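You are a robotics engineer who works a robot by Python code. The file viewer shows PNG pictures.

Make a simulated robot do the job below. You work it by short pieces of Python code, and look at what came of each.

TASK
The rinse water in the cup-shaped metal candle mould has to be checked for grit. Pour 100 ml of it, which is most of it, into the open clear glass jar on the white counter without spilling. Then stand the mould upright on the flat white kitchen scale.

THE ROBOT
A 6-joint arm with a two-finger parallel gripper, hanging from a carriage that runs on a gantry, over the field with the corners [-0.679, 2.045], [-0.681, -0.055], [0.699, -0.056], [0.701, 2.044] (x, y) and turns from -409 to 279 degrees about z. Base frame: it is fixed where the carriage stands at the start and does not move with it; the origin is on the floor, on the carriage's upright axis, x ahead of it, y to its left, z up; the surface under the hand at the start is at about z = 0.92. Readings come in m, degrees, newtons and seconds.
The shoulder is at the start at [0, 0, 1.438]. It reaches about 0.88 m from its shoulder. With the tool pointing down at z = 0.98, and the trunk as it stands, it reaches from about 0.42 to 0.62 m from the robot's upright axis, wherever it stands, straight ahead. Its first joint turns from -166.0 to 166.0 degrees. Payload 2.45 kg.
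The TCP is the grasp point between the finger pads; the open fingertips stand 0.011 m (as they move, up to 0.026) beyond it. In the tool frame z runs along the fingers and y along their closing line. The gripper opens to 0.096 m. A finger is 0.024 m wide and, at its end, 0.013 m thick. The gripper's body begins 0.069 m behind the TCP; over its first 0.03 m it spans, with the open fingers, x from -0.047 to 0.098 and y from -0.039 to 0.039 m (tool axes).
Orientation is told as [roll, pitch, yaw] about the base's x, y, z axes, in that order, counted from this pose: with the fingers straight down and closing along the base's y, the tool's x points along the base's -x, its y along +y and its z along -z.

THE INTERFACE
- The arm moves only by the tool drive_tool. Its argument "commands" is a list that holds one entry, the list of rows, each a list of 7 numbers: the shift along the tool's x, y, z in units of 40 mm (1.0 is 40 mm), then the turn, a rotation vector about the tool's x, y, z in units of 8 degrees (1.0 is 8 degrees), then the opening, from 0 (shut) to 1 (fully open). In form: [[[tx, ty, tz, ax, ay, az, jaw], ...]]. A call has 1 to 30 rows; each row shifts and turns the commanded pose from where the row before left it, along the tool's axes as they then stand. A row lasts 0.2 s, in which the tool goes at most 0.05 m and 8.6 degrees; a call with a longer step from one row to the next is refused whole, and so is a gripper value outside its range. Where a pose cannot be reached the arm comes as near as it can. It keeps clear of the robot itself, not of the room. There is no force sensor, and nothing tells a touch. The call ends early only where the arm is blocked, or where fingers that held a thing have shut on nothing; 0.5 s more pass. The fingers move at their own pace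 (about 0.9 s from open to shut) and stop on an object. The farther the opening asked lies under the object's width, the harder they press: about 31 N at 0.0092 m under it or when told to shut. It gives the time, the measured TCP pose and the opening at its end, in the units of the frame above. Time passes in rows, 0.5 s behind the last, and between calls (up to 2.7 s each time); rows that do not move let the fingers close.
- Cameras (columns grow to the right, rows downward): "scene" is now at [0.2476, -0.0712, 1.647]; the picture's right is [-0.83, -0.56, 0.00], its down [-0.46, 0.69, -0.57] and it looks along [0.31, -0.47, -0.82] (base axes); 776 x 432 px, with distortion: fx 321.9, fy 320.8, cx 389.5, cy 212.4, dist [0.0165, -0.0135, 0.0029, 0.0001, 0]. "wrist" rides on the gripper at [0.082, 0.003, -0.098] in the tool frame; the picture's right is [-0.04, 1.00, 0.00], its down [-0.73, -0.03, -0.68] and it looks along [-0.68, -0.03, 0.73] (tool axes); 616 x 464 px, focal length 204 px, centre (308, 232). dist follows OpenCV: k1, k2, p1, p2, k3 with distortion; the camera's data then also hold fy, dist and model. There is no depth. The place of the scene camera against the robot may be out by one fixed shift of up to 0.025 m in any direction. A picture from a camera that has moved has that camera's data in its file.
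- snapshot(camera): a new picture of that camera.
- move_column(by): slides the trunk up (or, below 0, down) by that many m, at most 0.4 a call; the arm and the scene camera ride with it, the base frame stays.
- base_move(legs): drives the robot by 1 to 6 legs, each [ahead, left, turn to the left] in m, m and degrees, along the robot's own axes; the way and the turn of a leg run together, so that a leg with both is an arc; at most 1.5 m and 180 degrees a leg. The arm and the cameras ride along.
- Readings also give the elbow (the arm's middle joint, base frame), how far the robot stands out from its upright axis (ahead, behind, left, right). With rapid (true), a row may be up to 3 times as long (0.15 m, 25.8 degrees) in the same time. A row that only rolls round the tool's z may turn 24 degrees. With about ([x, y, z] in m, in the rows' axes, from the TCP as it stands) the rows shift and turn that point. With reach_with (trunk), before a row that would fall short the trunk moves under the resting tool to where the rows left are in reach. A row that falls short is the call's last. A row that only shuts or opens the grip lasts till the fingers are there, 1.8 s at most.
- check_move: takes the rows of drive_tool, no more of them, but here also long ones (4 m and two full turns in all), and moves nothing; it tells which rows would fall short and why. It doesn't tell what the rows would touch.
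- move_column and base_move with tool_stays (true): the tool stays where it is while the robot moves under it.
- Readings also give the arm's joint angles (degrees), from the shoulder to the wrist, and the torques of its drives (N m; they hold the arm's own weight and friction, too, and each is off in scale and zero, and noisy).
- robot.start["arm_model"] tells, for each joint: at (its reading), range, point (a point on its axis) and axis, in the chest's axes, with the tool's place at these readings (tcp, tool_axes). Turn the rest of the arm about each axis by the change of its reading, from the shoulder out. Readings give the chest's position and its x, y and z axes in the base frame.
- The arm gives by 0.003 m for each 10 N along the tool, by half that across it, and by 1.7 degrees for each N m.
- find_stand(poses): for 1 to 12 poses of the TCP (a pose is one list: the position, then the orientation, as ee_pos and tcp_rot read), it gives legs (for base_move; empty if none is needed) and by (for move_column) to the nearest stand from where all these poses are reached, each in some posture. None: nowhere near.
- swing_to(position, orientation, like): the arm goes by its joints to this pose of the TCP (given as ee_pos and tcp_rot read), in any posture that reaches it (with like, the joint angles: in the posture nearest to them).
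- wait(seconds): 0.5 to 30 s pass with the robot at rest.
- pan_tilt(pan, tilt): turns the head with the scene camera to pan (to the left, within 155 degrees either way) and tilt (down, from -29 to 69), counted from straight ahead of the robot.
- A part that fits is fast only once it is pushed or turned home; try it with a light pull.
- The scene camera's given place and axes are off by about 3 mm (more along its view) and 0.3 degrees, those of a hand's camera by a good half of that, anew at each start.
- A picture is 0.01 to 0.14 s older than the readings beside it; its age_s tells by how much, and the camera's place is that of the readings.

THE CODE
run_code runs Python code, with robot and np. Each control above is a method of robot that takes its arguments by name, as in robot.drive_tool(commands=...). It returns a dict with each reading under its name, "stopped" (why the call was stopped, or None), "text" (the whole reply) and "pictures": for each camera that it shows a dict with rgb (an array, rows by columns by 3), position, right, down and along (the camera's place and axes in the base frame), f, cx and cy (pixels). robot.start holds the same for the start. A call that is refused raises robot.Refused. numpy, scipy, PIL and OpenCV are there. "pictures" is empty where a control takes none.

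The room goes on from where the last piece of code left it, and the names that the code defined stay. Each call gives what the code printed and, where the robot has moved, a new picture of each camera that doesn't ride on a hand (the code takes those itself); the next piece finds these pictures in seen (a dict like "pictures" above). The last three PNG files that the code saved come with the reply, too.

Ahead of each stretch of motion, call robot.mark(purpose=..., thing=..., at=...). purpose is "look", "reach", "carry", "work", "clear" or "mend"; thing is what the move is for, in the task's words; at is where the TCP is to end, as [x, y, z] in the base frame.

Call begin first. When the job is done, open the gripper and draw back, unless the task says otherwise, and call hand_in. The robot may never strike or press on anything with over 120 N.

Request:
begin()

```text
The code runs in /workdir/runs/start0.
t: 0.0
ee_pos: [0.1675, -0.4422, 1.0001]
tcp_rot: [0.0, 0.0, 0.0]
width: 0.0962
joint angles: [69.2, 24.5, 0.0, 89.5, 0.0, -114.1, -69.2]
joint torques: [2.75, 15.02, 0.12, 7.07, -0.15, -0.14, 0.09]
elbow: [0.0653, -0.17, 1.1313]
trunk travel left (down, up): [-0.472, 0.13]
robot x, y, heading: [-0.0007, 0.004, 0.2]
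stands out: [0.338, 0.094, 0.094, 0.512]
chest position: [0.0001, 0.0008, 1.438]
chest axes: [[1.0, 0.0, 0.0], [0.0, 1.0, 0.0], [0.0, 0.0, 1.0]]
head pan, tilt: [-56.2, 55.6]
at 0 s; pictures: scene
```

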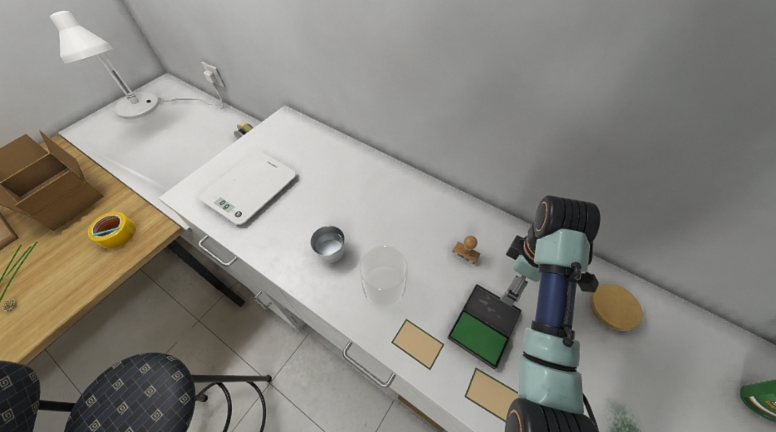

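```python
import numpy as np, cv2
from PIL import Image
s=robot.start
print({k:v for k,v in s.items() if k not in('pictures','text')})
p=s['pictures']['scene']
print({k:v for k,v in p.items() if k!='rgb'})
r=robot.snapshot(camera='wrist')
print(r['text'])
w=r['pictures']['wrist']
print({k:v for k,v in w.items() if k!='rgb'})
Image.fromarray(w['rgb']).save('w0.png')
def crop(pic,box,sc,name):
    im=Image.fromarray(pic['rgb']).crop(box); im=im.resize((int(im.width*sc),int(im.height*sc)),Image.BICUBIC); im.save(name)
crop(p,(290,200,450,330),7,'c1.png')
crop(p,(150,90,350,260),5,'c2.png')
```

```text
{'stopped': None, 't': 0.0, 'ee_pos': [0.1675, -0.4422, 1.0001], 'tcp_rot': [0.0, 0.0, 0.0], 'width': 0.0962, 'joint angles': [69.2, 24.5, 0.0, 89.5, 0.0, -114.1, -69.2], 'joint torques': [2.75, 15.02, 0.12, 7.07, -0.15, -0.14, 0.09], 'elbow': [0.0653, -0.17, 1.1313], 'trunk travel left (down, up)': [-0.472, 0.13], 'robot x, y, heading': [-0.0007, 0.004, 0.2], 'stands out': [0.338, 0.094, 0.094, 0.512], 'chest position': [0.0001, 0.0008, 1.438], 'chest axes': [[1.0, 0.0, 0.0], [0.0, 1.0, 0.0], [0.0, 0.0, 1.0]], 'head pan, tilt': [-56.2, 55.6], 'arm_model': {'at': [69.25, 24.54, 0.0, 89.53, 0.0, -114.07, -69.25], 'range': [[-164.0, 164.0], [-66.0, 124.0], [0.0, 0.0], [2.0, 147.0], [-164.0, 164.0], [-115.0, 55.0], [-172.0, 172.0]], 'point': [[0.0, 0.0, 0.1009], [0.0, 0.0, 0.0], [0.0156, -0.0412, -0.0966], [0.0639, -0.1685, -0.3069], [0.1006, -0.2655, -0.3005], [0.1675, -0.442, -0.2162], [0.1675, -0.442, -0.2862]], 'axis': [[0.0, 0.0, -1.0], [-0.9351, -0.3543, 0.0], [0.0, 0.0, 0.0], [-0.9351, -0.3543, 0.0], [0.3235, -0.8538, 0.4078], [-0.9351, -0.3543, 0.0], [0.0, 0.0, -1.0]], 'slides': [False, False, False, False, False, False, False], 'tcp': [0.1675, -0.442, -0.4378], 'tool_axes':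 [[-1.0, 0.0, 0.0], [0.0, 1.0, 0.0], [0.0, 0.0, -1.0]]}}
{'position': array([ 0.2476, -0.0712,  1.647 ]), 'right': array([-0.8311, -0.5561,  0.    ]), 'down': array([-0.4588,  0.6857, -0.5651]), 'along': array([ 0.3143, -0.4697, -0.825 ]), 'f': 321.9, 'cx': 389.5, 'cy': 212.4, 'fy': 320.8, 'dist': array([ 0.0165, -0.0135,  0.0029,  0.0001,  0.    ]), 'model': 'radial', 'age_s': 0.036}
taken
{'position': array([ 0.0856, -0.4389,  1.0967]), 'right': array([ 3.930e-02,  9.992e-01, -1.000e-04]), 'down': array([ 0.7346, -0.0288,  0.6778]), 'along': array([ 0.6773, -0.0267, -0.7352]), 'f': 203.7, 'cx': 308.0, 'cy': 232.0, 'age_s': 0.038}
at 0 s; pictures: w0.png, c1.png, c2.png
```

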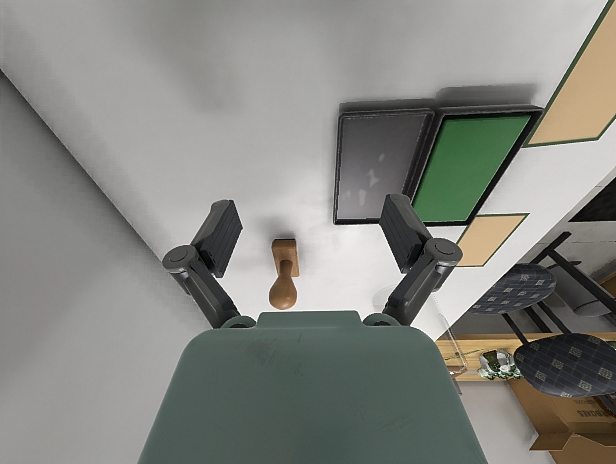

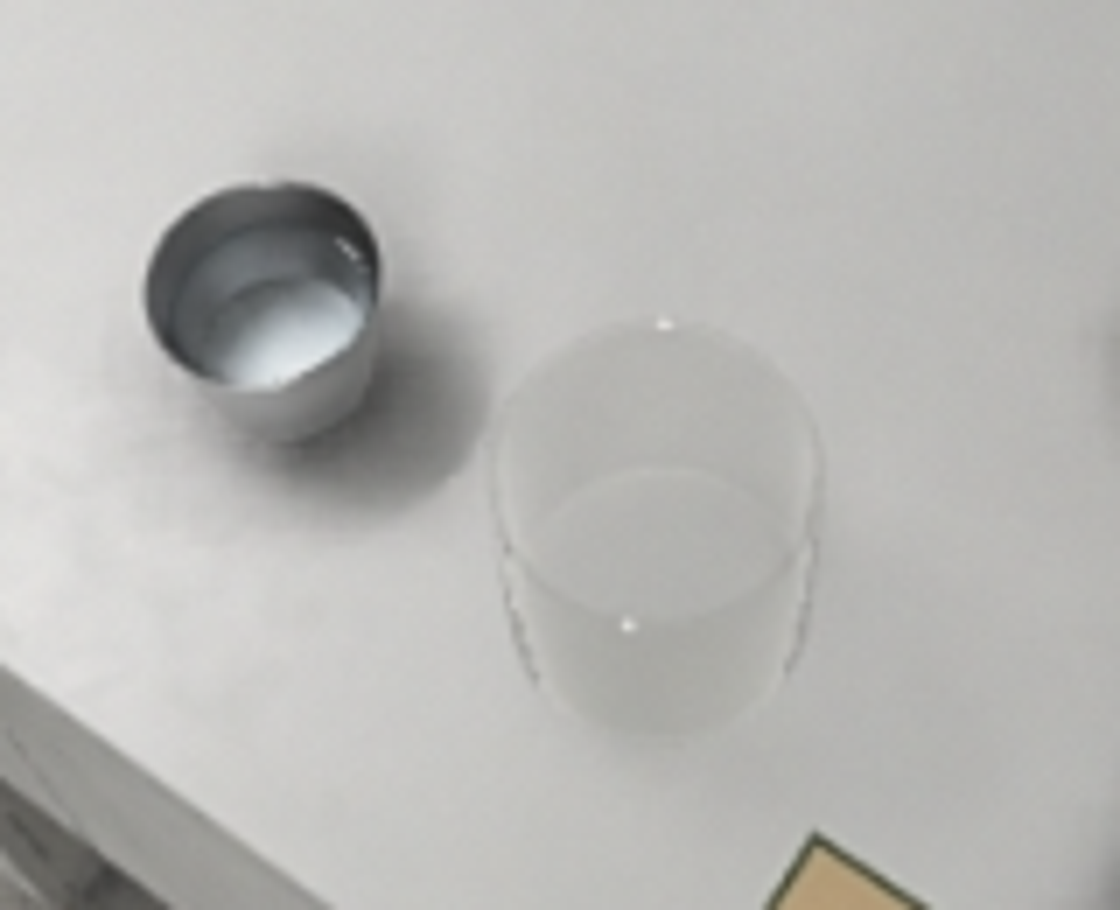

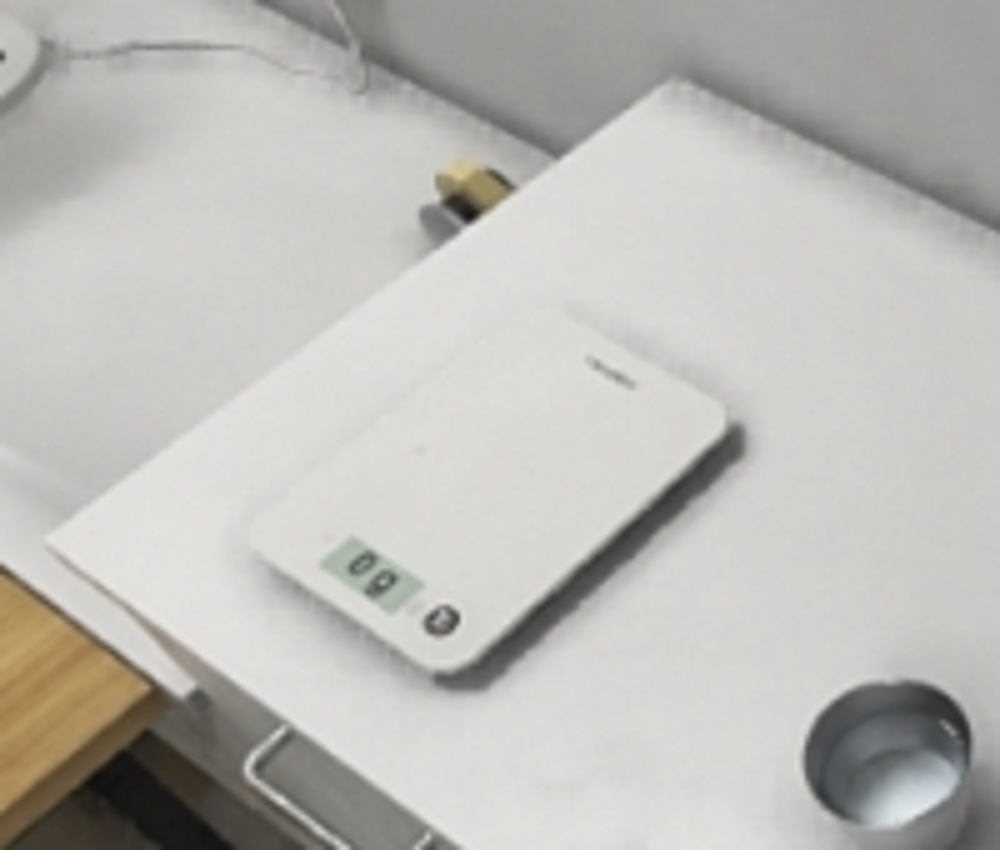

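```python
from scipy.spatial.transform import Rotation as Rot
from scipy.optimize import least_squares
def KD(p):
    K=np.array([[p['f'],0,p['cx']],[0,p.get('fy',p['f']),p['cy']],[0,0,1.]]); D=np.array(p.get('dist',np.zeros(5)),float); return K,D
def Rc(p): return np.array([p['right'],p['down'],p['along']]).T
def ray(p,u,v):
    K,D=KD(p); x=cv2.undistortPoints(np.array([[[u,v]]],float),K,D)[0,0]
    d=Rc(p)@np.array([x[0],x[1],1]); return d/np.linalg.norm(d)
def onz(p,u,v,z):
    d=ray(p,u,v); o=np.array(p['position']); return o+d*(z-o[2])/d[2]
def proj(p,P):
    P=np.atleast_2d(np.array(P,float)); K,D=KD(p)
    Q=(P-p['position'])@Rc(p)
    return cv2.projectPoints(Q.reshape(-1,1,3),np.zeros(3),np.zeros(3),K,D)[0][:,0]
np.set_printoptions(precision=4,suppress=True,linewidth=160)
p0=p; w0=w
for n,(u,v) in dict(cornerFront=(159.5,198),cornerBack=(285.5,105.5),edge1=(290,295),edge2=(440,422),back2=(776,350),sc1=(199,197),sc2=(238,226),sc3=(297,173),sc4=(261,149),stamp=(466,253),jarbase=(384.5,286),mouldbase=(330,250),card1=(407,319),card2=(444,345),card3=(430,369),card4=(391,342)).items():
    print(n,onz(p,u,v,0.92))
for n,(u,v) in dict(cardA=(528,213),cardB=(483,266),cardC=(475,215),c2a=(523,146),c2b=(596,141),stamp=(285,258),edge=(450,327),edge2=(615,168),back=(0,68),back2=(160,258)).items():
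    print('w',n,onz(w,u,v,0.92))
crop(p,(380,220,560,432),5,'c1.png')
crop(w,(316,80,616,400),3.5,'c2.png')
# average several frames
def avg(cam,n=8):
    ps=[robot.snapshot(camera=cam)['pictures'][cam] for i in range(n)]
    q=dict(ps[-1]); q['rgbf']=np.mean([x['rgb'].astype(float) for x in ps],0); q['rgb']=np.clip(q['rgbf']+.5,0,255).astype(np.uint8)
    print('frame diff',np.abs(ps[0]['rgb'].astype(float)-ps[1]['rgb']).mean())
    return q
pa=avg('scene')
crop(pa,(295,210,415,315),9,'c3.png')
```

```text
cornerFront [ 1.0909 -0.1674  0.92  ]
cornerBack [ 1.0878 -0.6639  0.92  ]
edge1 [ 0.5871 -0.1633  0.92  ]
edge2 [ 0.1794 -0.1401  0.92  ]
back2 [-0.3565 -0.65    0.92  ]
sc1 [ 1.0014 -0.231   0.92  ]
sc2 [ 0.8346 -0.2256  0.92  ]
sc3 [ 0.834  -0.4507  0.92  ]
sc4 [ 0.9983 -0.4624  0.92  ]
stamp [ 0.2957 -0.489   0.92  ]
jarbase [ 0.4169 -0.3029  0.92  ]
mouldbase [ 0.5854 -0.3053  0.92  ]
card1 [ 0.332  -0.2673  0.92  ]
card2 [ 0.2379 -0.265   0.92  ]
card3 [ 0.2397 -0.2082  0.92  ]
card4 [ 0.3348 -0.2072  0.92  ]
w cardA [ 0.2297 -0.2054  0.92  ]
w cardB [ 0.3224 -0.204   0.92  ]
w cardC [ 0.2302 -0.2615  0.92  ]
w c2a [ 0.1563 -0.259   0.92  ]
w c2b [ 0.1545 -0.2008  0.92  ]
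w stamp [ 0.2944 -0.4779  0.92  ]
w edge [ 0.5271 -0.1622  0.92  ]
w edge2 [ 0.1798 -0.1616  0.92  ]
w back [ 0.0892 -0.6478  0.92  ]
w back2 [ 0.2879 -0.645   0.92  ]
frame diff 0.7990277380043274
at 0 s; pictures: c1.png, c2.png, c3.png
```

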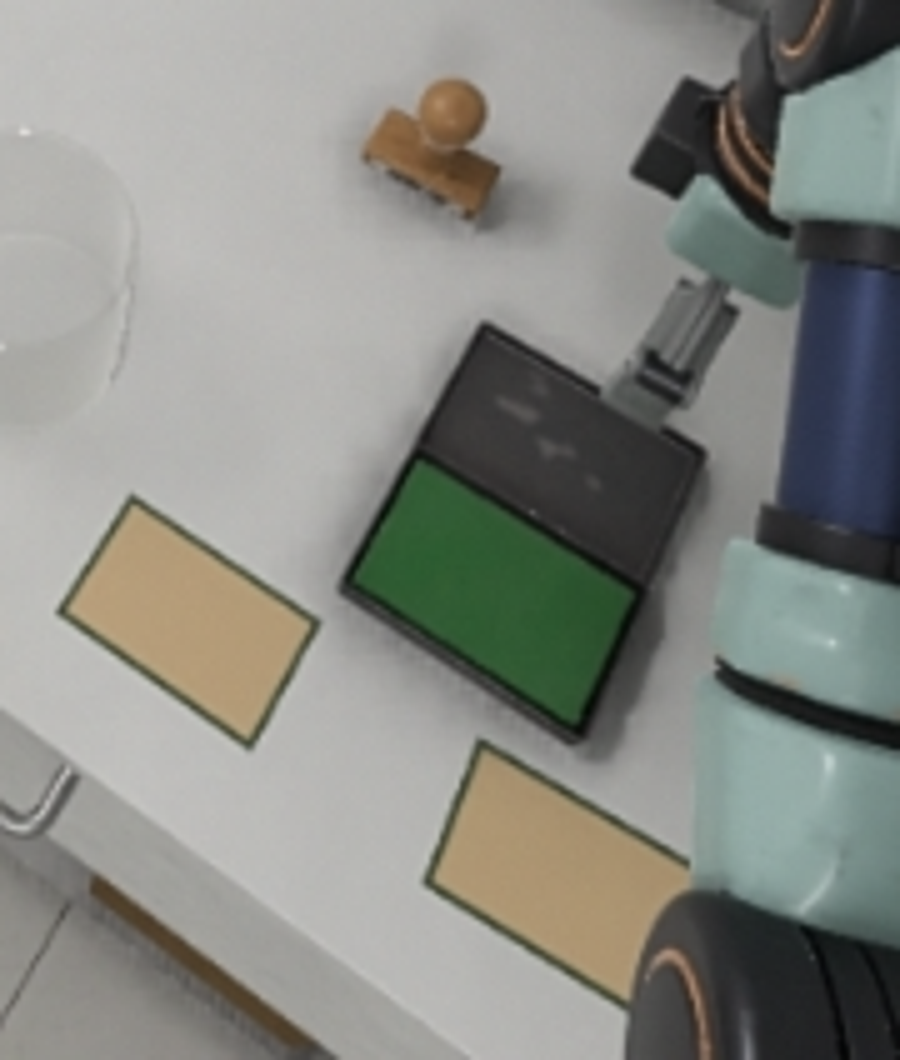

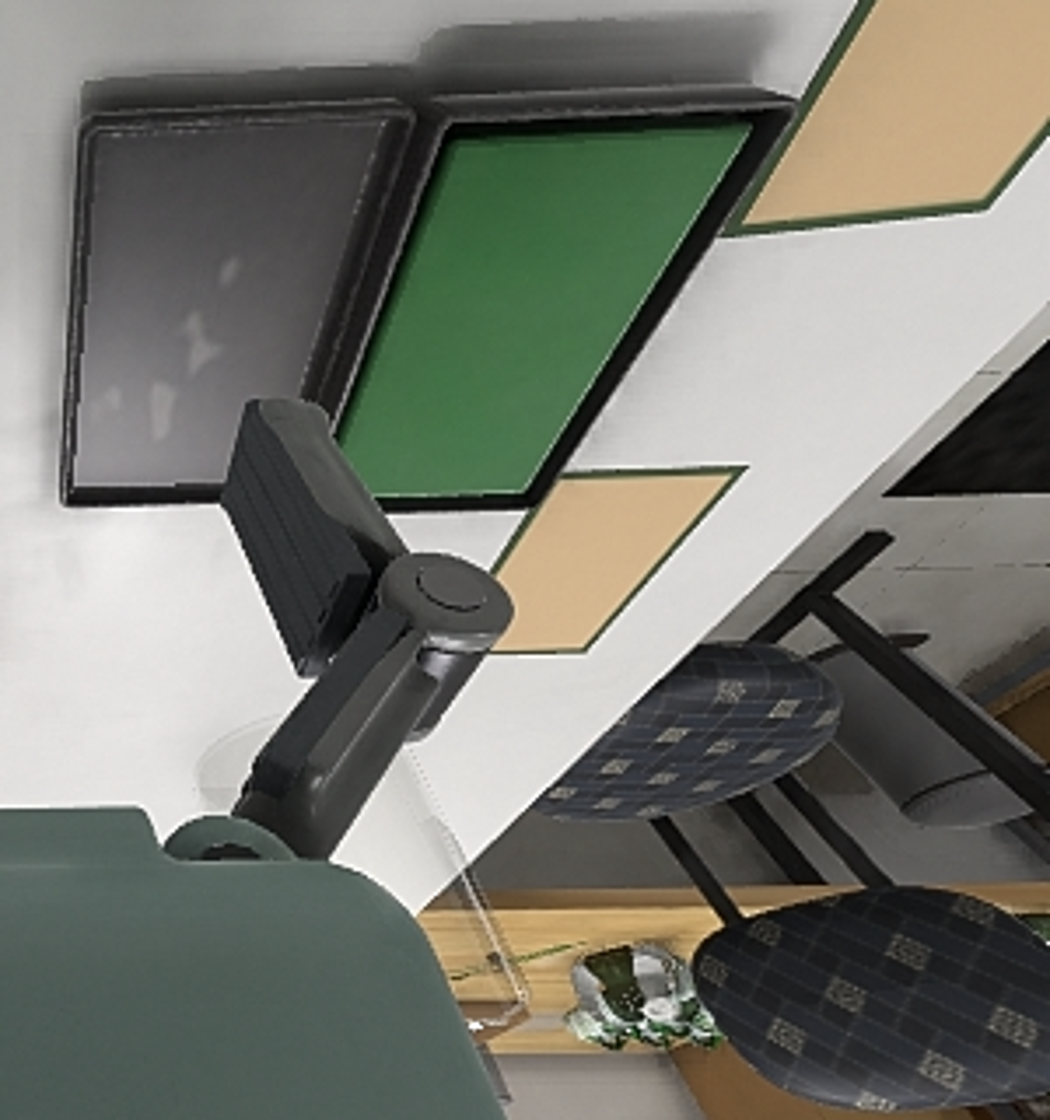

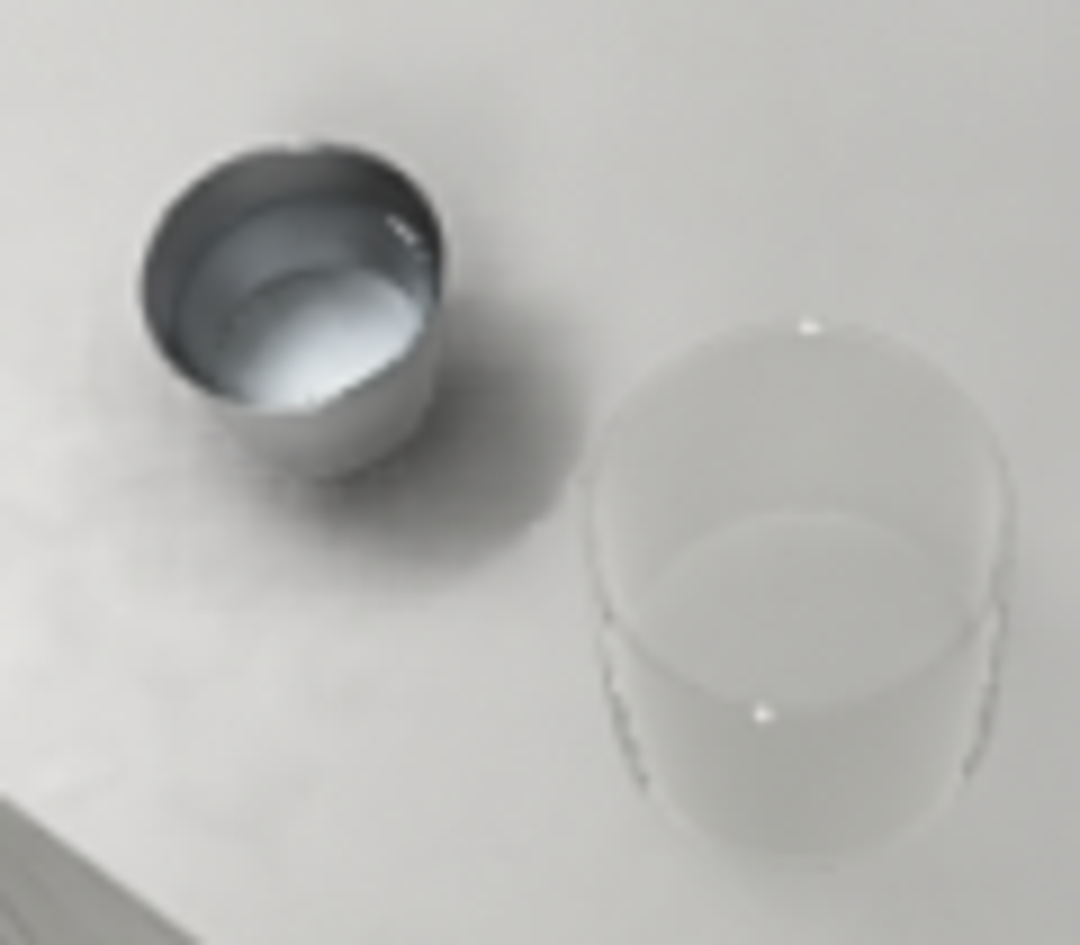

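```python
def uv(pts,org,sc): return np.array(pts,float)/sc+np.array(org)-0.5
def circ_res(p,U,c,r,z):
    return np.array([np.linalg.norm(onz(p,u,v,z)[:2]-c)-r for u,v in U])
o=(295,210)
rim=uv([(141,290),(160,225),(215,168),(290,143),(360,150),(420,190),(445,250),(435,305),(390,365),(310,410),(240,408),(180,378),(150,335)],o,9)
wat=uv([(178,320),(195,265),(240,220),(310,198),(370,202),(420,240)],o,9)
bi=uv([(215,345),(250,290),(330,265),(390,275)],o,9)
bo=uv([(250,455),(320,478),(390,450),(430,400)],o,9)
Z=0.92
def f(x):
    c=x[:2];R,h,rb,hw=x[2:]
    return np.r_[circ_res(pa,rim,c,R,Z+h),circ_res(pa,bo,c,rb,Z),circ_res(pa,bi,c,rb-.001,Z+.002),circ_res(pa,wat,c,rb-.001+(R-rb)*hw/h,Z+hw)]
r_=least_squares(f,[.58,-.3,.04,.06,.03,.03]);print(r_.x,np.abs(r_.fun).max())
jr=uv([(585,500),(620,405),(700,340),(808,320),(900,340),(980,410),(1015,510),(995,610),(920,680),(810,712),(700,690),(610,615)],o,9)
jb=uv([(650,790),(720,848),(800,868),(890,845),(965,780)],o,9)
ji=uv([(650,590),(720,530),(810,512),(900,535),(960,590)],o,9)
def f(x):
    c=x[:2];R,h,rb=x[2:]
    return np.r_[circ_res(pa,jr,c,R,Z+h),circ_res(pa,jb,c,rb,Z),circ_res(pa,ji,c,rb-.003,Z+.005)]
r_=least_squares(f,[.42,-.3,.05,.1,.05]);print(r_.x,np.abs(r_.fun).max())
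# camera comparison
S=uv([(251,749),(57,611),(425,882),(481,739),(421,457),(353,583),(575,728),(636,594),(485,322),(707,455)],(380,220),5)
W=uv([(748,466),(586,653),(989,209),(722,237),None,(526,490),(753,125),(451,137),(62,505),(84,118)][:4]+[(526,490),(753,125),(451,137),(62,505),(84,118)],(316,80),3.5)
S=np.delete(S,4,0)
def tri(ps,us):
    A=np.zeros((3,3));b=np.zeros(3)
    for p,(u,v) in zip(ps,us):
        d=ray(p,u,v);M=np.eye(3)-np.outer(d,d);A+=M;b+=M@p['position']
    X=np.linalg.solve(A,b)
    return X,[np.linalg.norm(np.cross(X-p['position'],ray(p,*u))) for p,u in zip(ps,us)]
for a,b in zip(S,W): print(tri([pa,w0],[a,b]),onz(pa,*a,.92),onz(w0,*b,.92))
```

```text
[ 0.5839 -0.3056  0.0405  0.0539  0.0332  0.0314] 0.0015176817961921815
[ 0.4192 -0.3042  0.0502  0.1058  0.0496] 0.00139304790770544
(array([ 0.2352, -0.2049,  0.9189]), [np.float64(0.005387193077447756), np.float64(0.005387193077447835)]) [ 0.24   -0.2074  0.92  ] [ 0.2293 -0.2044  0.92  ]
(array([ 0.3308, -0.204 ,  0.9185]), [np.float64(0.005964306583505653), np.float64(0.005964306583505462)]) [ 0.3353 -0.2076  0.92  ] [ 0.3225 -0.2041  0.92  ]
(array([ 0.1564, -0.203 ,  0.9208]), [np.float64(0.003960301574715426), np.float64(0.003960301574715413)]) [ 0.1601 -0.2044  0.92  ] [ 0.1531 -0.2004  0.92  ]
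(array([ 0.1604, -0.2616,  0.9208]), [np.float64(0.003680422689367335), np.float64(0.0036804226893672816)]) [ 0.1637 -0.2632  0.92  ] [ 0.1573 -0.2593  0.92  ]
(array([ 0.2315, -0.2817,  0.9315]), [np.float64(0.005249948811443841), np.float64(0.005249948811443871)]) [ 0.2356 -0.2883  0.92  ] [ 0.2363 -0.2685  0.92  ]
(array([ 0.1322, -0.2833,  0.9338]), [np.float64(0.0035105874227993887), np.float64(0.0035105874227994056)]) [ 0.1334 -0.2885  0.92  ] [ 0.1326 -0.2688  0.92  ]
(array([ 0.1318, -0.3449,  0.9353]), [np.float64(0.0036914418552776826), np.float64(0.003691441855277733)]) [ 0.1327 -0.3523  0.92  ] [ 0.1324 -0.3344  0.92  ]
(array([ 0.2361, -0.4207,  0.9262]), [np.float64(0.0053337188048367574), np.float64(0.005333718804836539)]) [ 0.2389 -0.4288  0.92  ] [ 0.2368 -0.4162  0.92  ]
(array([ 0.1271, -0.4197,  0.9293]), [np.float64(0.00430959612096175), np.float64(0.004309596120961843)]) [ 0.1291 -0.4268  0.92  ] [ 0.1255 -0.4163  0.92  ]
at 0 s; pictures: none, as the robot has not moved
```

```python
am=robot.start['arm_model']
AT=np.array(am['at']);PT=np.array(am['point']);AX=np.array(am['axis']);RG=np.array(am['range'])
R0=np.diag([-1.,1,-1])
def fk(q,chest):
    R=np.eye(3);t=np.zeros(3);pts=[]
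    for i in range(7):
        pts.append(R@PT[i]+t+chest)
        if i==2: continue
        Ri=Rot.from_rotvec(AX[i]/np.linalg.norm(AX[i])*np.radians(q[i]-AT[i])).as_matrix()
        t=t+R@(PT[i]-Ri@PT[i]);R=R@Ri
    return R@np.array(am['tcp'])+t+chest,R@R0,np.array(pts)
idx=[0,1,3,4,5,6]
def ik(P,Rt,chest,q0):
    def f(x):
        q=np.zeros(7);q[idx]=x;p_,R_,_=fk(q,chest)
        return np.r_[(p_-P)*10,Rot.from_matrix(R_@Rt.T).as_rotvec()]
    r=least_squares(f,np.array(q0)[idx],method='lm');q=np.zeros(7);q[idx]=r.x
    return q,np.abs(r.fun).max()
def Rof(rpy): return Rot.from_euler('xyz',rpy,degrees=True).as_matrix()@R0
def rpyof(R): return Rot.from_matrix(R@R0.T).as_euler('xyz',degrees=True)
print(Rof([0,50,0]))
poses=dict(hi=([.70,-.303,1.10],[0,50,0]),pre=([.65,-.303,1.01],[0,50,0]),grasp=([.576,-.303,.947],[0,50,0]),lift=([.55,-.303,1.06],[0,50,0]),p35=([.475,-.301,1.07],[0,15,0]),p55=([.46,-.301,1.075],[0,-5,0]),p80=([.445,-.301,1.08],[0,-30,0]),sc0=([.9,-.34,.97],[0,50,0]),sc30=([.9,-.34,.97],[0,50,30]),sc60=([.9,-.34,.97],[0,50,60]))
for ch in ([.56,.14,1.438],[.62,.14,1.438],[.68,.12,1.438]):
    print(ch);q=AT.copy()
    for n,(P,o_) in poses.items():
        q1,e=ik(np.array(P),Rof(o_),np.array(ch),q)
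        if e<1e-3:q=q1
        pts=fk(q1,np.array(ch))[2]
        print('  ',n,q1.round(0),round(e,4),'ok' if np.all(q1>=RG[:,0]) and np.all(q1<=RG[:,1]) and e<1e-3 else 'BAD','elbow',pts[3].round(2),'wrist',pts[5].round(2))
```

```text
[[-0.6428  0.     -0.766 ]
 [ 0.      1.      0.    ]
 [ 0.766   0.     -0.6428]]
[0.56, 0.14, 1.438]
   hi [  55.   37.    0.   72.  -54. -129.  -83.] 0.0 BAD elbow [ 0.7  -0.06  1.18] wrist [ 0.87 -0.3   1.24]
   pre [  60.   30.    0.   68.  -48. -118.  -75.] 0.0 BAD elbow [ 0.66 -0.04  1.15] wrist [ 0.82 -0.3   1.15]
   grasp [  67.   24.    0.   66.  -48. -107.  -74.] 0.0 ok elbow [ 0.63 -0.02  1.13] wrist [ 0.75 -0.3   1.09]
   lift [  70.   23.    0.   88.  -55. -118.  -95.] 0.0 BAD elbow [ 0.62 -0.02  1.13] wrist [ 0.72 -0.3   1.2 ]
   p35 [  94.   24.    0.  103.  -18. -125. -104.] 0.0 BAD elbow [ 0.55 -0.04  1.13] wrist [ 0.53 -0.3   1.28]
   p55 [ 105.   27.    0.  100.    6. -129. -101.] 0.0 BAD elbow [ 0.51 -0.05  1.14] wrist [ 0.44 -0.3   1.3 ]
   p80 [ 117.   31.    0.   89.   35. -129.  -97.] 0.0 BAD elbow [ 0.46 -0.05  1.15] wrist [ 0.33 -0.3   1.27]
   sc0 [ 43.  59.   0.  13. -32. -86. -43.] 0.3184 BAD elbow [ 0.8  -0.08  1.29] wrist [ 1.   -0.27  1.16]
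   sc30 [ 39.  56.   0.  13. -45. -82. -61.] 0.1257 BAD elbow [ 0.8  -0.06  1.27] wrist [ 1.01 -0.23  1.13]
   sc60 [ 38.  37.   0.  48. -50. -81. -91.] 0.0 ok elbow [ 0.75 -0.01  1.18] wrist [ 0.98 -0.19  1.11]
[0.62, 0.14, 1.438]
   hi [  61.   31.    0.   82.  -57. -127.  -91.] 0.0 BAD elbow [ 0.73 -0.05  1.15] wrist [ 0.87 -0.3   1.24]
   pre [  66.   25.    0.   76.  -51. -115.  -83.] 0.0 BAD elbow [ 0.69 -0.02  1.13] wrist [ 0.82 -0.3   1.15]
   grasp [  74.   20.    0.   71.  -49. -103.  -81.] 0.0 ok elbow [ 0.66 -0.01  1.12] wrist [ 0.75 -0.3   1.09]
   lift [  77.   21.    0.   92.  -55. -114. -100.] 0.0 ok elbow [ 0.66 -0.02  1.12] wrist [ 0.72 -0.3   1.2 ]
   p35 [ 101.   25.    0.  101.  -17. -122. -111.] 0.0 BAD elbow [ 0.58 -0.04  1.13] wrist [ 0.53 -0.3   1.28]
   p55 [ 112.   30.    0.   96.    6. -127. -109.] 0.0 BAD elbow [ 0.54 -0.05  1.15] wrist [ 0.44 -0.3   1.3 ]
   p80 [ 123.   36.    0.   80.   32. -129. -105.] 0.0 BAD elbow [ 0.49 -0.06  1.17] wrist [ 0.33 -0.3   1.27]
   sc0 [ 47.  58.   0.  13. -34. -91. -46.] 0.2017 BAD elbow [ 0.84 -0.09  1.28] wrist [ 1.03 -0.29  1.15]
   sc30 [ 43.  55.   0.  13. -47. -87. -62.] 0.0127 BAD elbow [ 0.85 -0.07  1.26] wrist [ 1.04 -0.25  1.11]
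   sc60 [  42.   26.    0.   66.  -49.  -82. -100.] 0.0 ok elbow [0.76 0.01 1.14] wrist [ 0.98 -0.19  1.11]
[0.68, 0.12, 1.438]
   hi [  66.   24.    0.   94.  -59. -126.  -99.] 0.0 BAD elbow [ 0.75 -0.04  1.13] wrist [ 0.87 -0.3   1.24]
   pre [  72.   18.    0.   87.  -52. -113.  -90.] 0.0 ok elbow [ 0.72 -0.01  1.11] wrist [ 0.82 -0.3   1.15]
   grasp [ 81.  14.   0.  80. -50. -99. -88.] 0.0 ok elbow [ 0.7 -0.   1.1] wrist [ 0.75 -0.3   1.09]
   lift [  85.   16.    0.   99.  -54. -110. -106.] 0.0 ok elbow [ 0.69 -0.01  1.11] wrist [ 0.72 -0.3   1.2 ]
   p35 [ 109.   25.    0.  102.  -16. -121. -119.] 0.0 BAD elbow [ 0.62 -0.05  1.13] wrist [ 0.53 -0.3   1.28]
   p55 [ 120.   31.    0.   94.    5. -127. -116.] 0.0 BAD elbow [ 0.57 -0.07  1.15] wrist [ 0.44 -0.3   1.3 ]
   p80 [ 129.   39.    0.   74.   30. -129. -113.] 0.0 BAD elbow [ 0.52 -0.07  1.19] wrist [ 0.33 -0.3   1.27]
   sc0 [ 50.  56.   0.  13. -36. -98. -47.] 0.0639 BAD elbow [ 0.88 -0.12  1.27] wrist [ 1.06 -0.32  1.12]
   sc30 [  46.   33.    0.   55.  -49. -100.  -79.] 0.0 ok elbow [ 0.84 -0.04  1.16] wrist [ 1.05 -0.26  1.11]
   sc60 [  46.   16.    0.   82.  -48.  -83. -106.] 0.0 ok elbow [0.77 0.03 1.11] wrist [ 0.98 -0.19  1.11]
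at 0 s; pictures: none, as the robot has not moved
```

```python
for yaw in (0,20,35):
  c,s_=np.cos(np.radians(yaw)),np.sin(np.radians(yaw))
  poses=dict(pre=([.576+.07*c,-.303+.07*s_,1.01],[0,50,yaw]),grasp=([.576,-.303,.947],[0,50,yaw]),lift=([.55,-.303,1.06],[0,50,yaw]),p35=([.411+.064*c,-.301+.064*s_,1.07],[0,15,yaw]),p55=([.411+.05*c,-.301+.05*s_,1.075],[0,-5,yaw]),p80=([.411+.035*c,-.301+.035*s_,1.085],[0,-30,yaw]),sc0=([.9,-.34,.97],[0,50,yaw]),sc45=([.9,-.34,.97],[0,50,45]),sc60=([.9,-.34,.97],[0,50,60]))
  for ch in ([.58,.14,1.56],[.64,.10,1.56],[.66,.05,1.56]):
    print(yaw,ch);q=AT.copy()
    for n,(P,o_) in poses.items():
        q1,e=ik(np.array(P),Rof(o_),np.array(ch),q)
        if e<1e-3:q=q1
        pts=fk(q1,np.array(ch))[2]
        print('  ',n,q1.round(0),round(e,4),'ok' if np.all(q1>=RG[:,0]) and np.all(q1<=RG[:,1]) and e<1e-3 else 'BAD','elbow',pts[3].round(2),'wrist',pts[5].round(2))
```

```text
0.79 -0.04  1.33] wrist [ 0.96 -0.2   1.14]
   sc60 [ 41.  43.   0.  13. -58. -55. -68.] 0.0827 BAD elbow [ 0.78 -0.04  1.33] wrist [ 0.96 -0.19  1.13]
0 [0.64, 0.1, 1.56]
   pre [  66.   18.    0.   63.  -46. -102.  -68.] 0.0 ok elbow [ 0.7  -0.03  1.23] wrist [ 0.82 -0.3   1.15]
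   grasp [ 75.  19.   0.  49. -48. -87. -64.] 0.0 ok elbow [ 0.68 -0.04  1.24] wrist [ 0.75 -0.3   1.09]
   lift [  79.   11.    0.   82.  -50. -101.  -86.] 0.0 ok elbow [ 0.66 -0.    1.22] wrist [ 0.72 -0.3   1.2 ]
   p35 [ 105.   13.    0.   95.  -15. -104. -109.] 0.0 ok elbow [ 0.61 -0.01  1.22] wrist [ 0.53 -0.3   1.28]
   p55 [ 116.   19.    0.   90.    5. -110. -115.] 0.0 ok elbow [ 0.57 -0.03  1.24] wrist [ 0.44 -0.3   1.3 ]
   p80 [ 127.   28.    0.   71.   26. -116. -119.] 0.0 BAD elbow [ 0.52 -0.06  1.26] wrist [ 0.34 -0.3   1.28]
   sc0 [ 46.  47.   0.  13. -33. -77. -39.] 0.302 BAD elbow [ 0.84 -0.11  1.35] wrist [ 1.01 -0.28  1.16]
   sc45 [ 40.  42.   0.  13. -54. -70. -59.] 0.0204 BAD elbow [ 0.84 -0.07  1.32] wrist [ 1.01 -0.22  1.12]
   sc60 [ 40.  25.   0.  45. -54. -69. -80.] 0.0 ok elbow [ 0.78 -0.02  1.25] wrist [ 0.98 -0.19  1.11]
0 [0.66, 0.05, 1.56]
   pre [  66.    8.    0.   77.  -46. -105.  -70.] 0.0 ok elbow [ 0.69 -0.03  1.21] wrist [ 0.82 -0.3   1.15]
   grasp [ 76.   8.   0.  65. -48. -89. -68.] 0.0 ok elbow [ 0.68 -0.03  1.21] wrist [ 0.75 -0.3   1.09]
   lift [  80.    2.    0.   93.  -50. -101.  -88.] 0.0 ok elbow [ 0.67 -0.    1.21] wrist [ 0.72 -0.3   1.2 ]
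   p35 [ 110.    6.    0.  104.  -15. -105. -114.] 0.0 ok elbow [ 0.63 -0.02  1.21] wrist [ 0.53 -0.3   1.28]
   p55 [ 122.   13.    0.   97.    5. -113. -120.] 0.0 ok elbow [ 0.6  -0.05  1.22] wrist [ 0.44 -0.3   1.3 ]
   p80 [ 133.   23.    0.   79.   25. -121. -123.] 0.0 BAD elbow [ 0.54 -0.08  1.25] wrist [ 0.34 -0.3   1.28]
   sc0 [ 44.  46.   0.  13. -32. -85. -36.] 0.1869 BAD elbow [ 0.86 -0.14  1.34] wrist [ 1.03 -0.31  1.15]
   sc45 [ 37.  24.   0.  46. -50. -83. -69.] 0.0 ok elbow [ 0.8  -0.06  1.25] wrist [ 1.02 -0.22  1.11]
   sc60 [ 37.  14.   0.  61. -52. -75. -83.] 0.0 ok elbow [ 0.76 -0.02  1.23] wrist [ 0.98 -0.19  1.11]
20 [0.58, 0.14, 1.56]
   pre [ 58.  15.   0.  68. -49. -94. -77.] 0.0 ok elbow [0.65 0.03 1.23] wrist [ 0.8  -0.22  1.15]
   grasp [ 68.  18.   0.  50. -52. -78. -72.] 0.0 ok elbow [0.63 0.   1.24] wrist [ 0.74 -0.24  1.09]
   lift [ 71.  10.   0.  83. -50. -91. -94.] 0.0 ok elbow [0.61 0.04 1.22] wrist [ 0.71 -0.24  1.2 ]
   p35 [  98.   11.    0.   98.  -14. -102. -121.] 0.0 ok elbow [0.57 0.04 1.22] wrist [ 0.53 -0.26  1.28]
   p55 [ 108.   19.    0.   88.    4. -111. -127.] 0.0 ok elbow [ 0.53 -0.    1.24] wrist [ 0.44 -0.29  1.3 ]
   p80 [ 117.   32.    0.   64.   22. -117. -130.] 0.0 BAD elbow [ 0.48 -0.05  1.28] wrist [ 0.34 -0.33  1.28]
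   sc0 [ 43.  47.   0.  13. -41. -63. -51.] 0.3639 BAD elbow [ 0.79 -0.06  1.35] wrist [ 0.97 -0.22  1.16]
   sc45 [ 41.  45.   0.  13. -52. -58. -63.] 0.1886 BAD elbow [ 0.79 -0.04  1.33] wrist [ 0.96 -0.2   1.14]
   sc60 [ 41.  43.   0.  13. -58. -55. -68.] 0.0827 BAD elbow [ 0.78 -0.04  1.33] wrist [ 0.96 -0.19  1.13]
20 [0.64, 0.1, 1.56]
   pre [ 63.   4.   0.  83. -50. -93. -83.] 0.0 ok elbow [0.67 0.05 1.21] wrist [ 0.8  -0.22  1.15]
   grasp [ 75.   7.   0.  66. -52. -76. -80.] 0.0 ok elbow [0.66 0.03 1.21] wrist [ 0.74 -0.24  1.09]
   lift [  79.    1.    0.   94.  -49.  -87. -100.] 0.0 ok elbow [0.65 0.06 1.21] wrist [ 0.71 -0.24  1.2 ]
   p35 [ 108.    7.    0.  103.  -12. -101. -131.] 0.0 ok elbow [0.62 0.02 1.21] wrist [ 0.53 -0.26  1.28]
   p55 [ 117.   17.    0.   92.    4. -112. -136.] 0.0 ok elbow [ 0.58 -0.02  1.23] wrist [ 0.44 -0.29  1.3 ]
   p80 [ 125.   31.    0.   65.   19. -121. -139.] 0.0 BAD elbow [ 0.52 -0.08  1.28] wrist [ 0.34 -0.33  1.28]
   sc0 [ 43.  45.   0.  13. -42. -74. -49.] 0.1898 BAD elbow [ 0.84 -0.09  1.34] wrist [ 1.02 -0.25  1.14]
   sc45 [ 40.  42.   0.  13. -54. -70. -59.] 0.0204 BAD elbow [ 0.84 -0.07  1.32] wrist [ 1.01 -0.22  1.12]
   sc60 [ 40.  25.   0.  45. -54. -69. -80.] 0.0 ok elbow [ 0.78 -0.02  1.25] wrist [ 0.98 -0.19  1.11]
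20 [0.66, 0.05, 1.56]
   pre [ 62.  -5.   0.  92. -50. -94. -83.] 0.0 ok elbow [0.66 0.05 1.2 ] wrist [ 0.8  -0.22  1.15]
   grasp [ 76.  -3.   0.  77. -52. -76. -82.] 0.0 ok elbow [0.67 0.03 1.2 ] wrist [ 0.74 -0.24  1.09]
   lift [  80.   -7.    0.  104.  -49.  -86. -102.] 0.0 ok elbow [0.66 0.06 1.2 ] wrist [ 0.71 -0.24  1.2 ]
   p35 [ 114.    1.    0.  111.  -11. -101. -137.] 0.0 ok elbow [0.64 0.01 1.21] wrist [ 0.53 -0.26  1.28]
   p55 [ 123.   12.    0.   99.    3. -115. -142.] 0.0 ok elbow [ 0.6  -0.04  1.22] wrist [ 0.44 -0.29  1.3 ]
   p80 [ 130.   26.    0.   74.   18. -126. -143.] 0.0 BAD elbow [ 0.54 -0.09  1.26] wrist [ 0.34 -0.33  1.28]
   sc0 [ 40.  43.   0.  13. -41. -82. -46.] 0.0758 BAD elbow [ 0.87 -0.12  1.33] wrist [ 1.04 -0.27  1.13]
   sc45 [ 37.  24.   0.  46. -50. -83. -69.] 0.0 ok elbow [ 0.8  -0.06  1.25] wrist [ 1.02 -0.22  1.11]
   sc60 [ 37.  14.   0.  61. -52. -75. -83.] 0.0 ok elbow [ 0.76 -0.02  1.23] wrist [ 0.98 -0.19  1.11]
35 [0.58, 0.14, 1.56]
   pre [ 58.   4.   0.  82. -50. -85. -89.] 0.0 ok elbow [0.61 0.09 1.21] wrist [ 0.77 -0.17  1.15]
   grasp [ 69.   9.   0.  63. -53. -68. -85.] 0.0 ok elbow [0.61 0.05 1.22] wrist [ 0.72 -0.21  1.09]
   lift [  72.    3.    0.   92.  -48.  -80. -106.] 0.0 ok elbow [0.6  0.09 1.21] wrist [ 0.69 -0.21  1.2 ]
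   p35 [ 101.    7.    0.  103.  -11.  -99. -138.] 0.0 ok elbow [0.57 0.06 1.21] wrist [ 0.51 -0.23  1.28]
   p55 [ 109.   18.    0.   90.    3. -112. -143.] 0.0 ok elbow [0.53 0.   1.24] wrist [ 0.44 -0.28  1.3 ]
   p80 [ 116.   35.    0.   60.   17. -120. -145.] 0.0 BAD elbow [ 0.48 -0.07  1.29] wrist [ 0.35 -0.34  1.28]
   sc0 [ 42.  46.   0.  13. -47. -60. -59.] 0.2606 BAD elbow [ 0.79 -0.05  1.34] wrist [ 0.97 -0.21  1.15]
   sc45 [ 41.  45.   0.  13. -52. -58. -63.] 0.1886 BAD elbow [ 0.79 -0.04  1.33] wrist [ 0.96 -0.2   1.14]
   sc60 [ 41.  43.   0.  13. -58. -55. -68.] 0.0827 BAD elbow [ 0.78 -0.04  1.33] wrist [ 0.96 -0.19  1.13]
35 [0.64, 0.1, 1.56]
   pre [ 63.  -7.   0.  94. -50. -82. -93.] 0.0 ok elbow [0.64 0.1  1.2 ] wrist [ 0.77 -0.17  1.15]
   grasp [ 76.  -1.   0.  75. -53. -64. -91.] 0.0 ok elbow [0.65 0.07 1.21] wrist [ 0.72 -0.21  1.09]
   lift [  81.   -5.    0.  102.  -46.  -75. -112.] 0.0 ok elbow [0.64 0.1  1.2 ] wrist [ 0.69 -0.21  1.2 ]
   p35 [ 111.    4.    0.  107.   -8.  -98. -148.] 0.0 ok elbow [0.62 0.05 1.21] wrist [ 0.51 -0.23  1.28]
   p55 [ 118.   16.    0.   93.    2. -114. -152.] 0.0 ok elbow [ 0.58 -0.02  1.23] wrist [ 0.44 -0.28  1.3 ]
   p80 [ 123.   33.    0.   62.   13. -123. -154.] 0.0 BAD elbow [ 0.52 -0.09  1.28] wrist [ 0.35 -0.34  1.28]
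   sc0 [ 41.  43.   0.  13. -49. -72. -56.] 0.0893 BAD elbow [ 0.84 -0.08  1.33] wrist [ 1.02 -0.23  1.13]
   sc45 [ 40.  42.   0.  13. -54. -70. -59.] 0.0204 BAD elbow [ 0.84 -0.07  1.32] wrist [ 1.01 -0.22  1.12]
   sc60 [ 40.  25.   0.  45. -54. -69. -80.] 0.0 ok elbow [ 0.78 -0.02  1.25] wrist [ 0.98 -0.19  1.11]
35 [0.66, 0.05, 1.56]
   pre [ 62. -15.   0. 101. -50. -82. -92.] 0.0 ok elbow [0.63 0.1  1.21] wrist [ 0.77 -0.17  1.15]
   grasp [ 78.  -9.   0.  84. -53. -63. -92.] 0.0 ok elbow [0.66 0.07 1.2 ] wrist [ 0.72 -0.21  1.09]
   lift [  84.  -14.    0.  110.  -45.  -73. -114.] 0.0 ok elbow [0.65 0.1  1.21] wrist [ 0.69 -0.21  1.2 ]
   p35 [ 118.   -2.    0.  114.   -7.  -98. -155.] 0.0 ok elbow [0.65 0.03 1.2 ] wrist [ 0.51 -0.23  1.28]
   p55 [ 124.   11.    0.  100.    2. -116. -158.] 0.0 BAD elbow [ 0.6  -0.04  1.22] wrist [ 0.44 -0.28  1.3 ]
   p80 [ 128.   28.    0.   72.   11. -128. -159.] 0.0 BAD elbow [ 0.54 -0.1   1.26] wrist [ 0.35 -0.34  1.28]
   sc0 [ 38.  34.   0.  29. -47. -85. -58.] 0.0 ok elbow [ 0.84 -0.09  1.28] wrist [ 1.04 -0.24  1.11]
   sc45 [ 37.  24.   0.  46. -50. -83. -69.] 0.0 ok elbow [ 0.8  -0.06  1.25] wrist [ 1.02 -0.22  1.11]
   sc60 [ 37.  14.   0.  61. -52. -75. -83.] 0.0 ok elbow [ 0.76 -0.02  1.23] wrist [ 0.98 -0.19  1.11]
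at 0 s; pictures: none, as the robot has not moved
```

```python
def show(r):
    print({k:v for k,v in r.items() if k in('stopped','t','ee_pos','tcp_rot','width','joint angles','joint torques','chest position','robot x, y, heading','trunk travel left (down, up)')})
robot.mark(purpose='reach',thing='metal candle mould',at=[0.8175,-0.362,1.12])
r=robot.move_column(by=0.12);show(r)
p1=avg('scene',4)
r=robot.base_move(legs=[[0.65,0.078,0]]);show(r)
last=r
```

```text
{'stopped': None, 't': 2.0, 'ee_pos': [0.1678, -0.4418, 1.1198], 'tcp_rot': [0.0, 0.0, 0.0], 'width': 0.0962, 'joint angles': [69.3, 24.5, 0.0, 89.6, 0.0, -114.2, -69.3], 'joint torques': [2.98, 15.01, 0.15, 7.14, -0.16, -0.22, 0.11], 'trunk travel left (down, up)': [-0.592, 0.01], 'robot x, y, heading': [-0.0007, 0.004, 0.2], 'chest position': [-0.0001, -0.0001, 1.5573]}
frame diff 0.7991788771159476
{'stopped': None, 't': 5.8, 'ee_pos': [0.8292, -0.3624, 1.1203], 'tcp_rot': [0.0, 0.0, 0.0], 'width': 0.0962, 'joint angles': [69.2, 24.5, 0.0, 89.6, 0.0, -114.2, -69.3], 'joint torques': [3.02, 14.41, 0.26, 6.92, -0.1, -0.15, 0.09], 'trunk travel left (down, up)': [-0.591, 0.011], 'robot x, y, heading': [0.661, 0.08, 0.2], 'chest position': [0.6609, 0.0787, 1.5575]}
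at 6 s; pictures: scene
```

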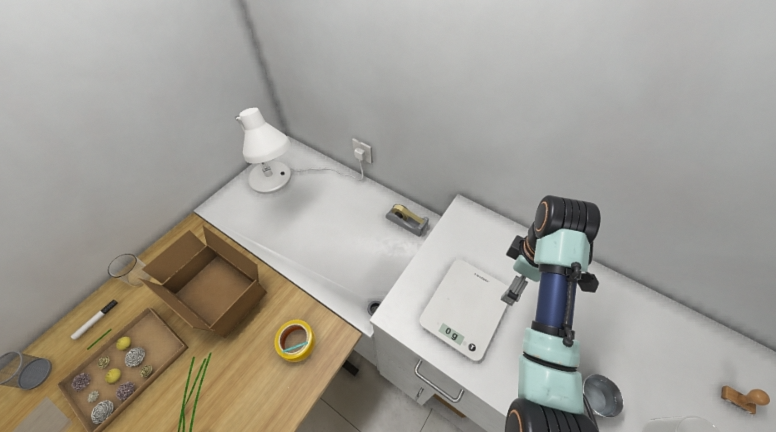

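```python
p2=avg('scene',6);w2=avg('wrist',6)
print({k:v for k,v in p2.items() if k not in('rgb','rgbf')})
print({k:v for k,v in w2.items() if k not in('rgb','rgbf')})
crop(w2,(0,0,616,464),2,'c1.png')
crop(p2,(360,180,560,380),5,'c2.png')
crop(pa,(150,90,350,260),5,'c3.png')
```

```text
frame diff 0.7997247677230495
frame diff 7.045061529705927
{'position': array([0.909 , 0.0072, 1.7665]), 'right': array([-0.8311, -0.5561,  0.    ]), 'down': array([-0.4588,  0.6857, -0.5651]), 'along': array([ 0.3142, -0.4696, -0.825 ]), 'f': 321.9, 'cx': 389.5, 'cy': 212.4, 'fy': 320.8, 'dist': array([ 0.0165, -0.0135,  0.0029,  0.0001,  0.    ]), 'model': 'radial', 'age_s': 0.047}
{'position': array([ 0.7478, -0.3609,  1.218 ]), 'right': array([ 0.0395,  0.9992, -0.0007]), 'down': array([ 0.7335, -0.0285,  0.679 ]), 'along': array([ 0.6784, -0.0273, -0.7341]), 'f': 203.7, 'cx': 308.0, 'cy': 232.0, 'age_s': 0.049}
at 6 s; pictures: c1.png, c2.png, c3.png
```

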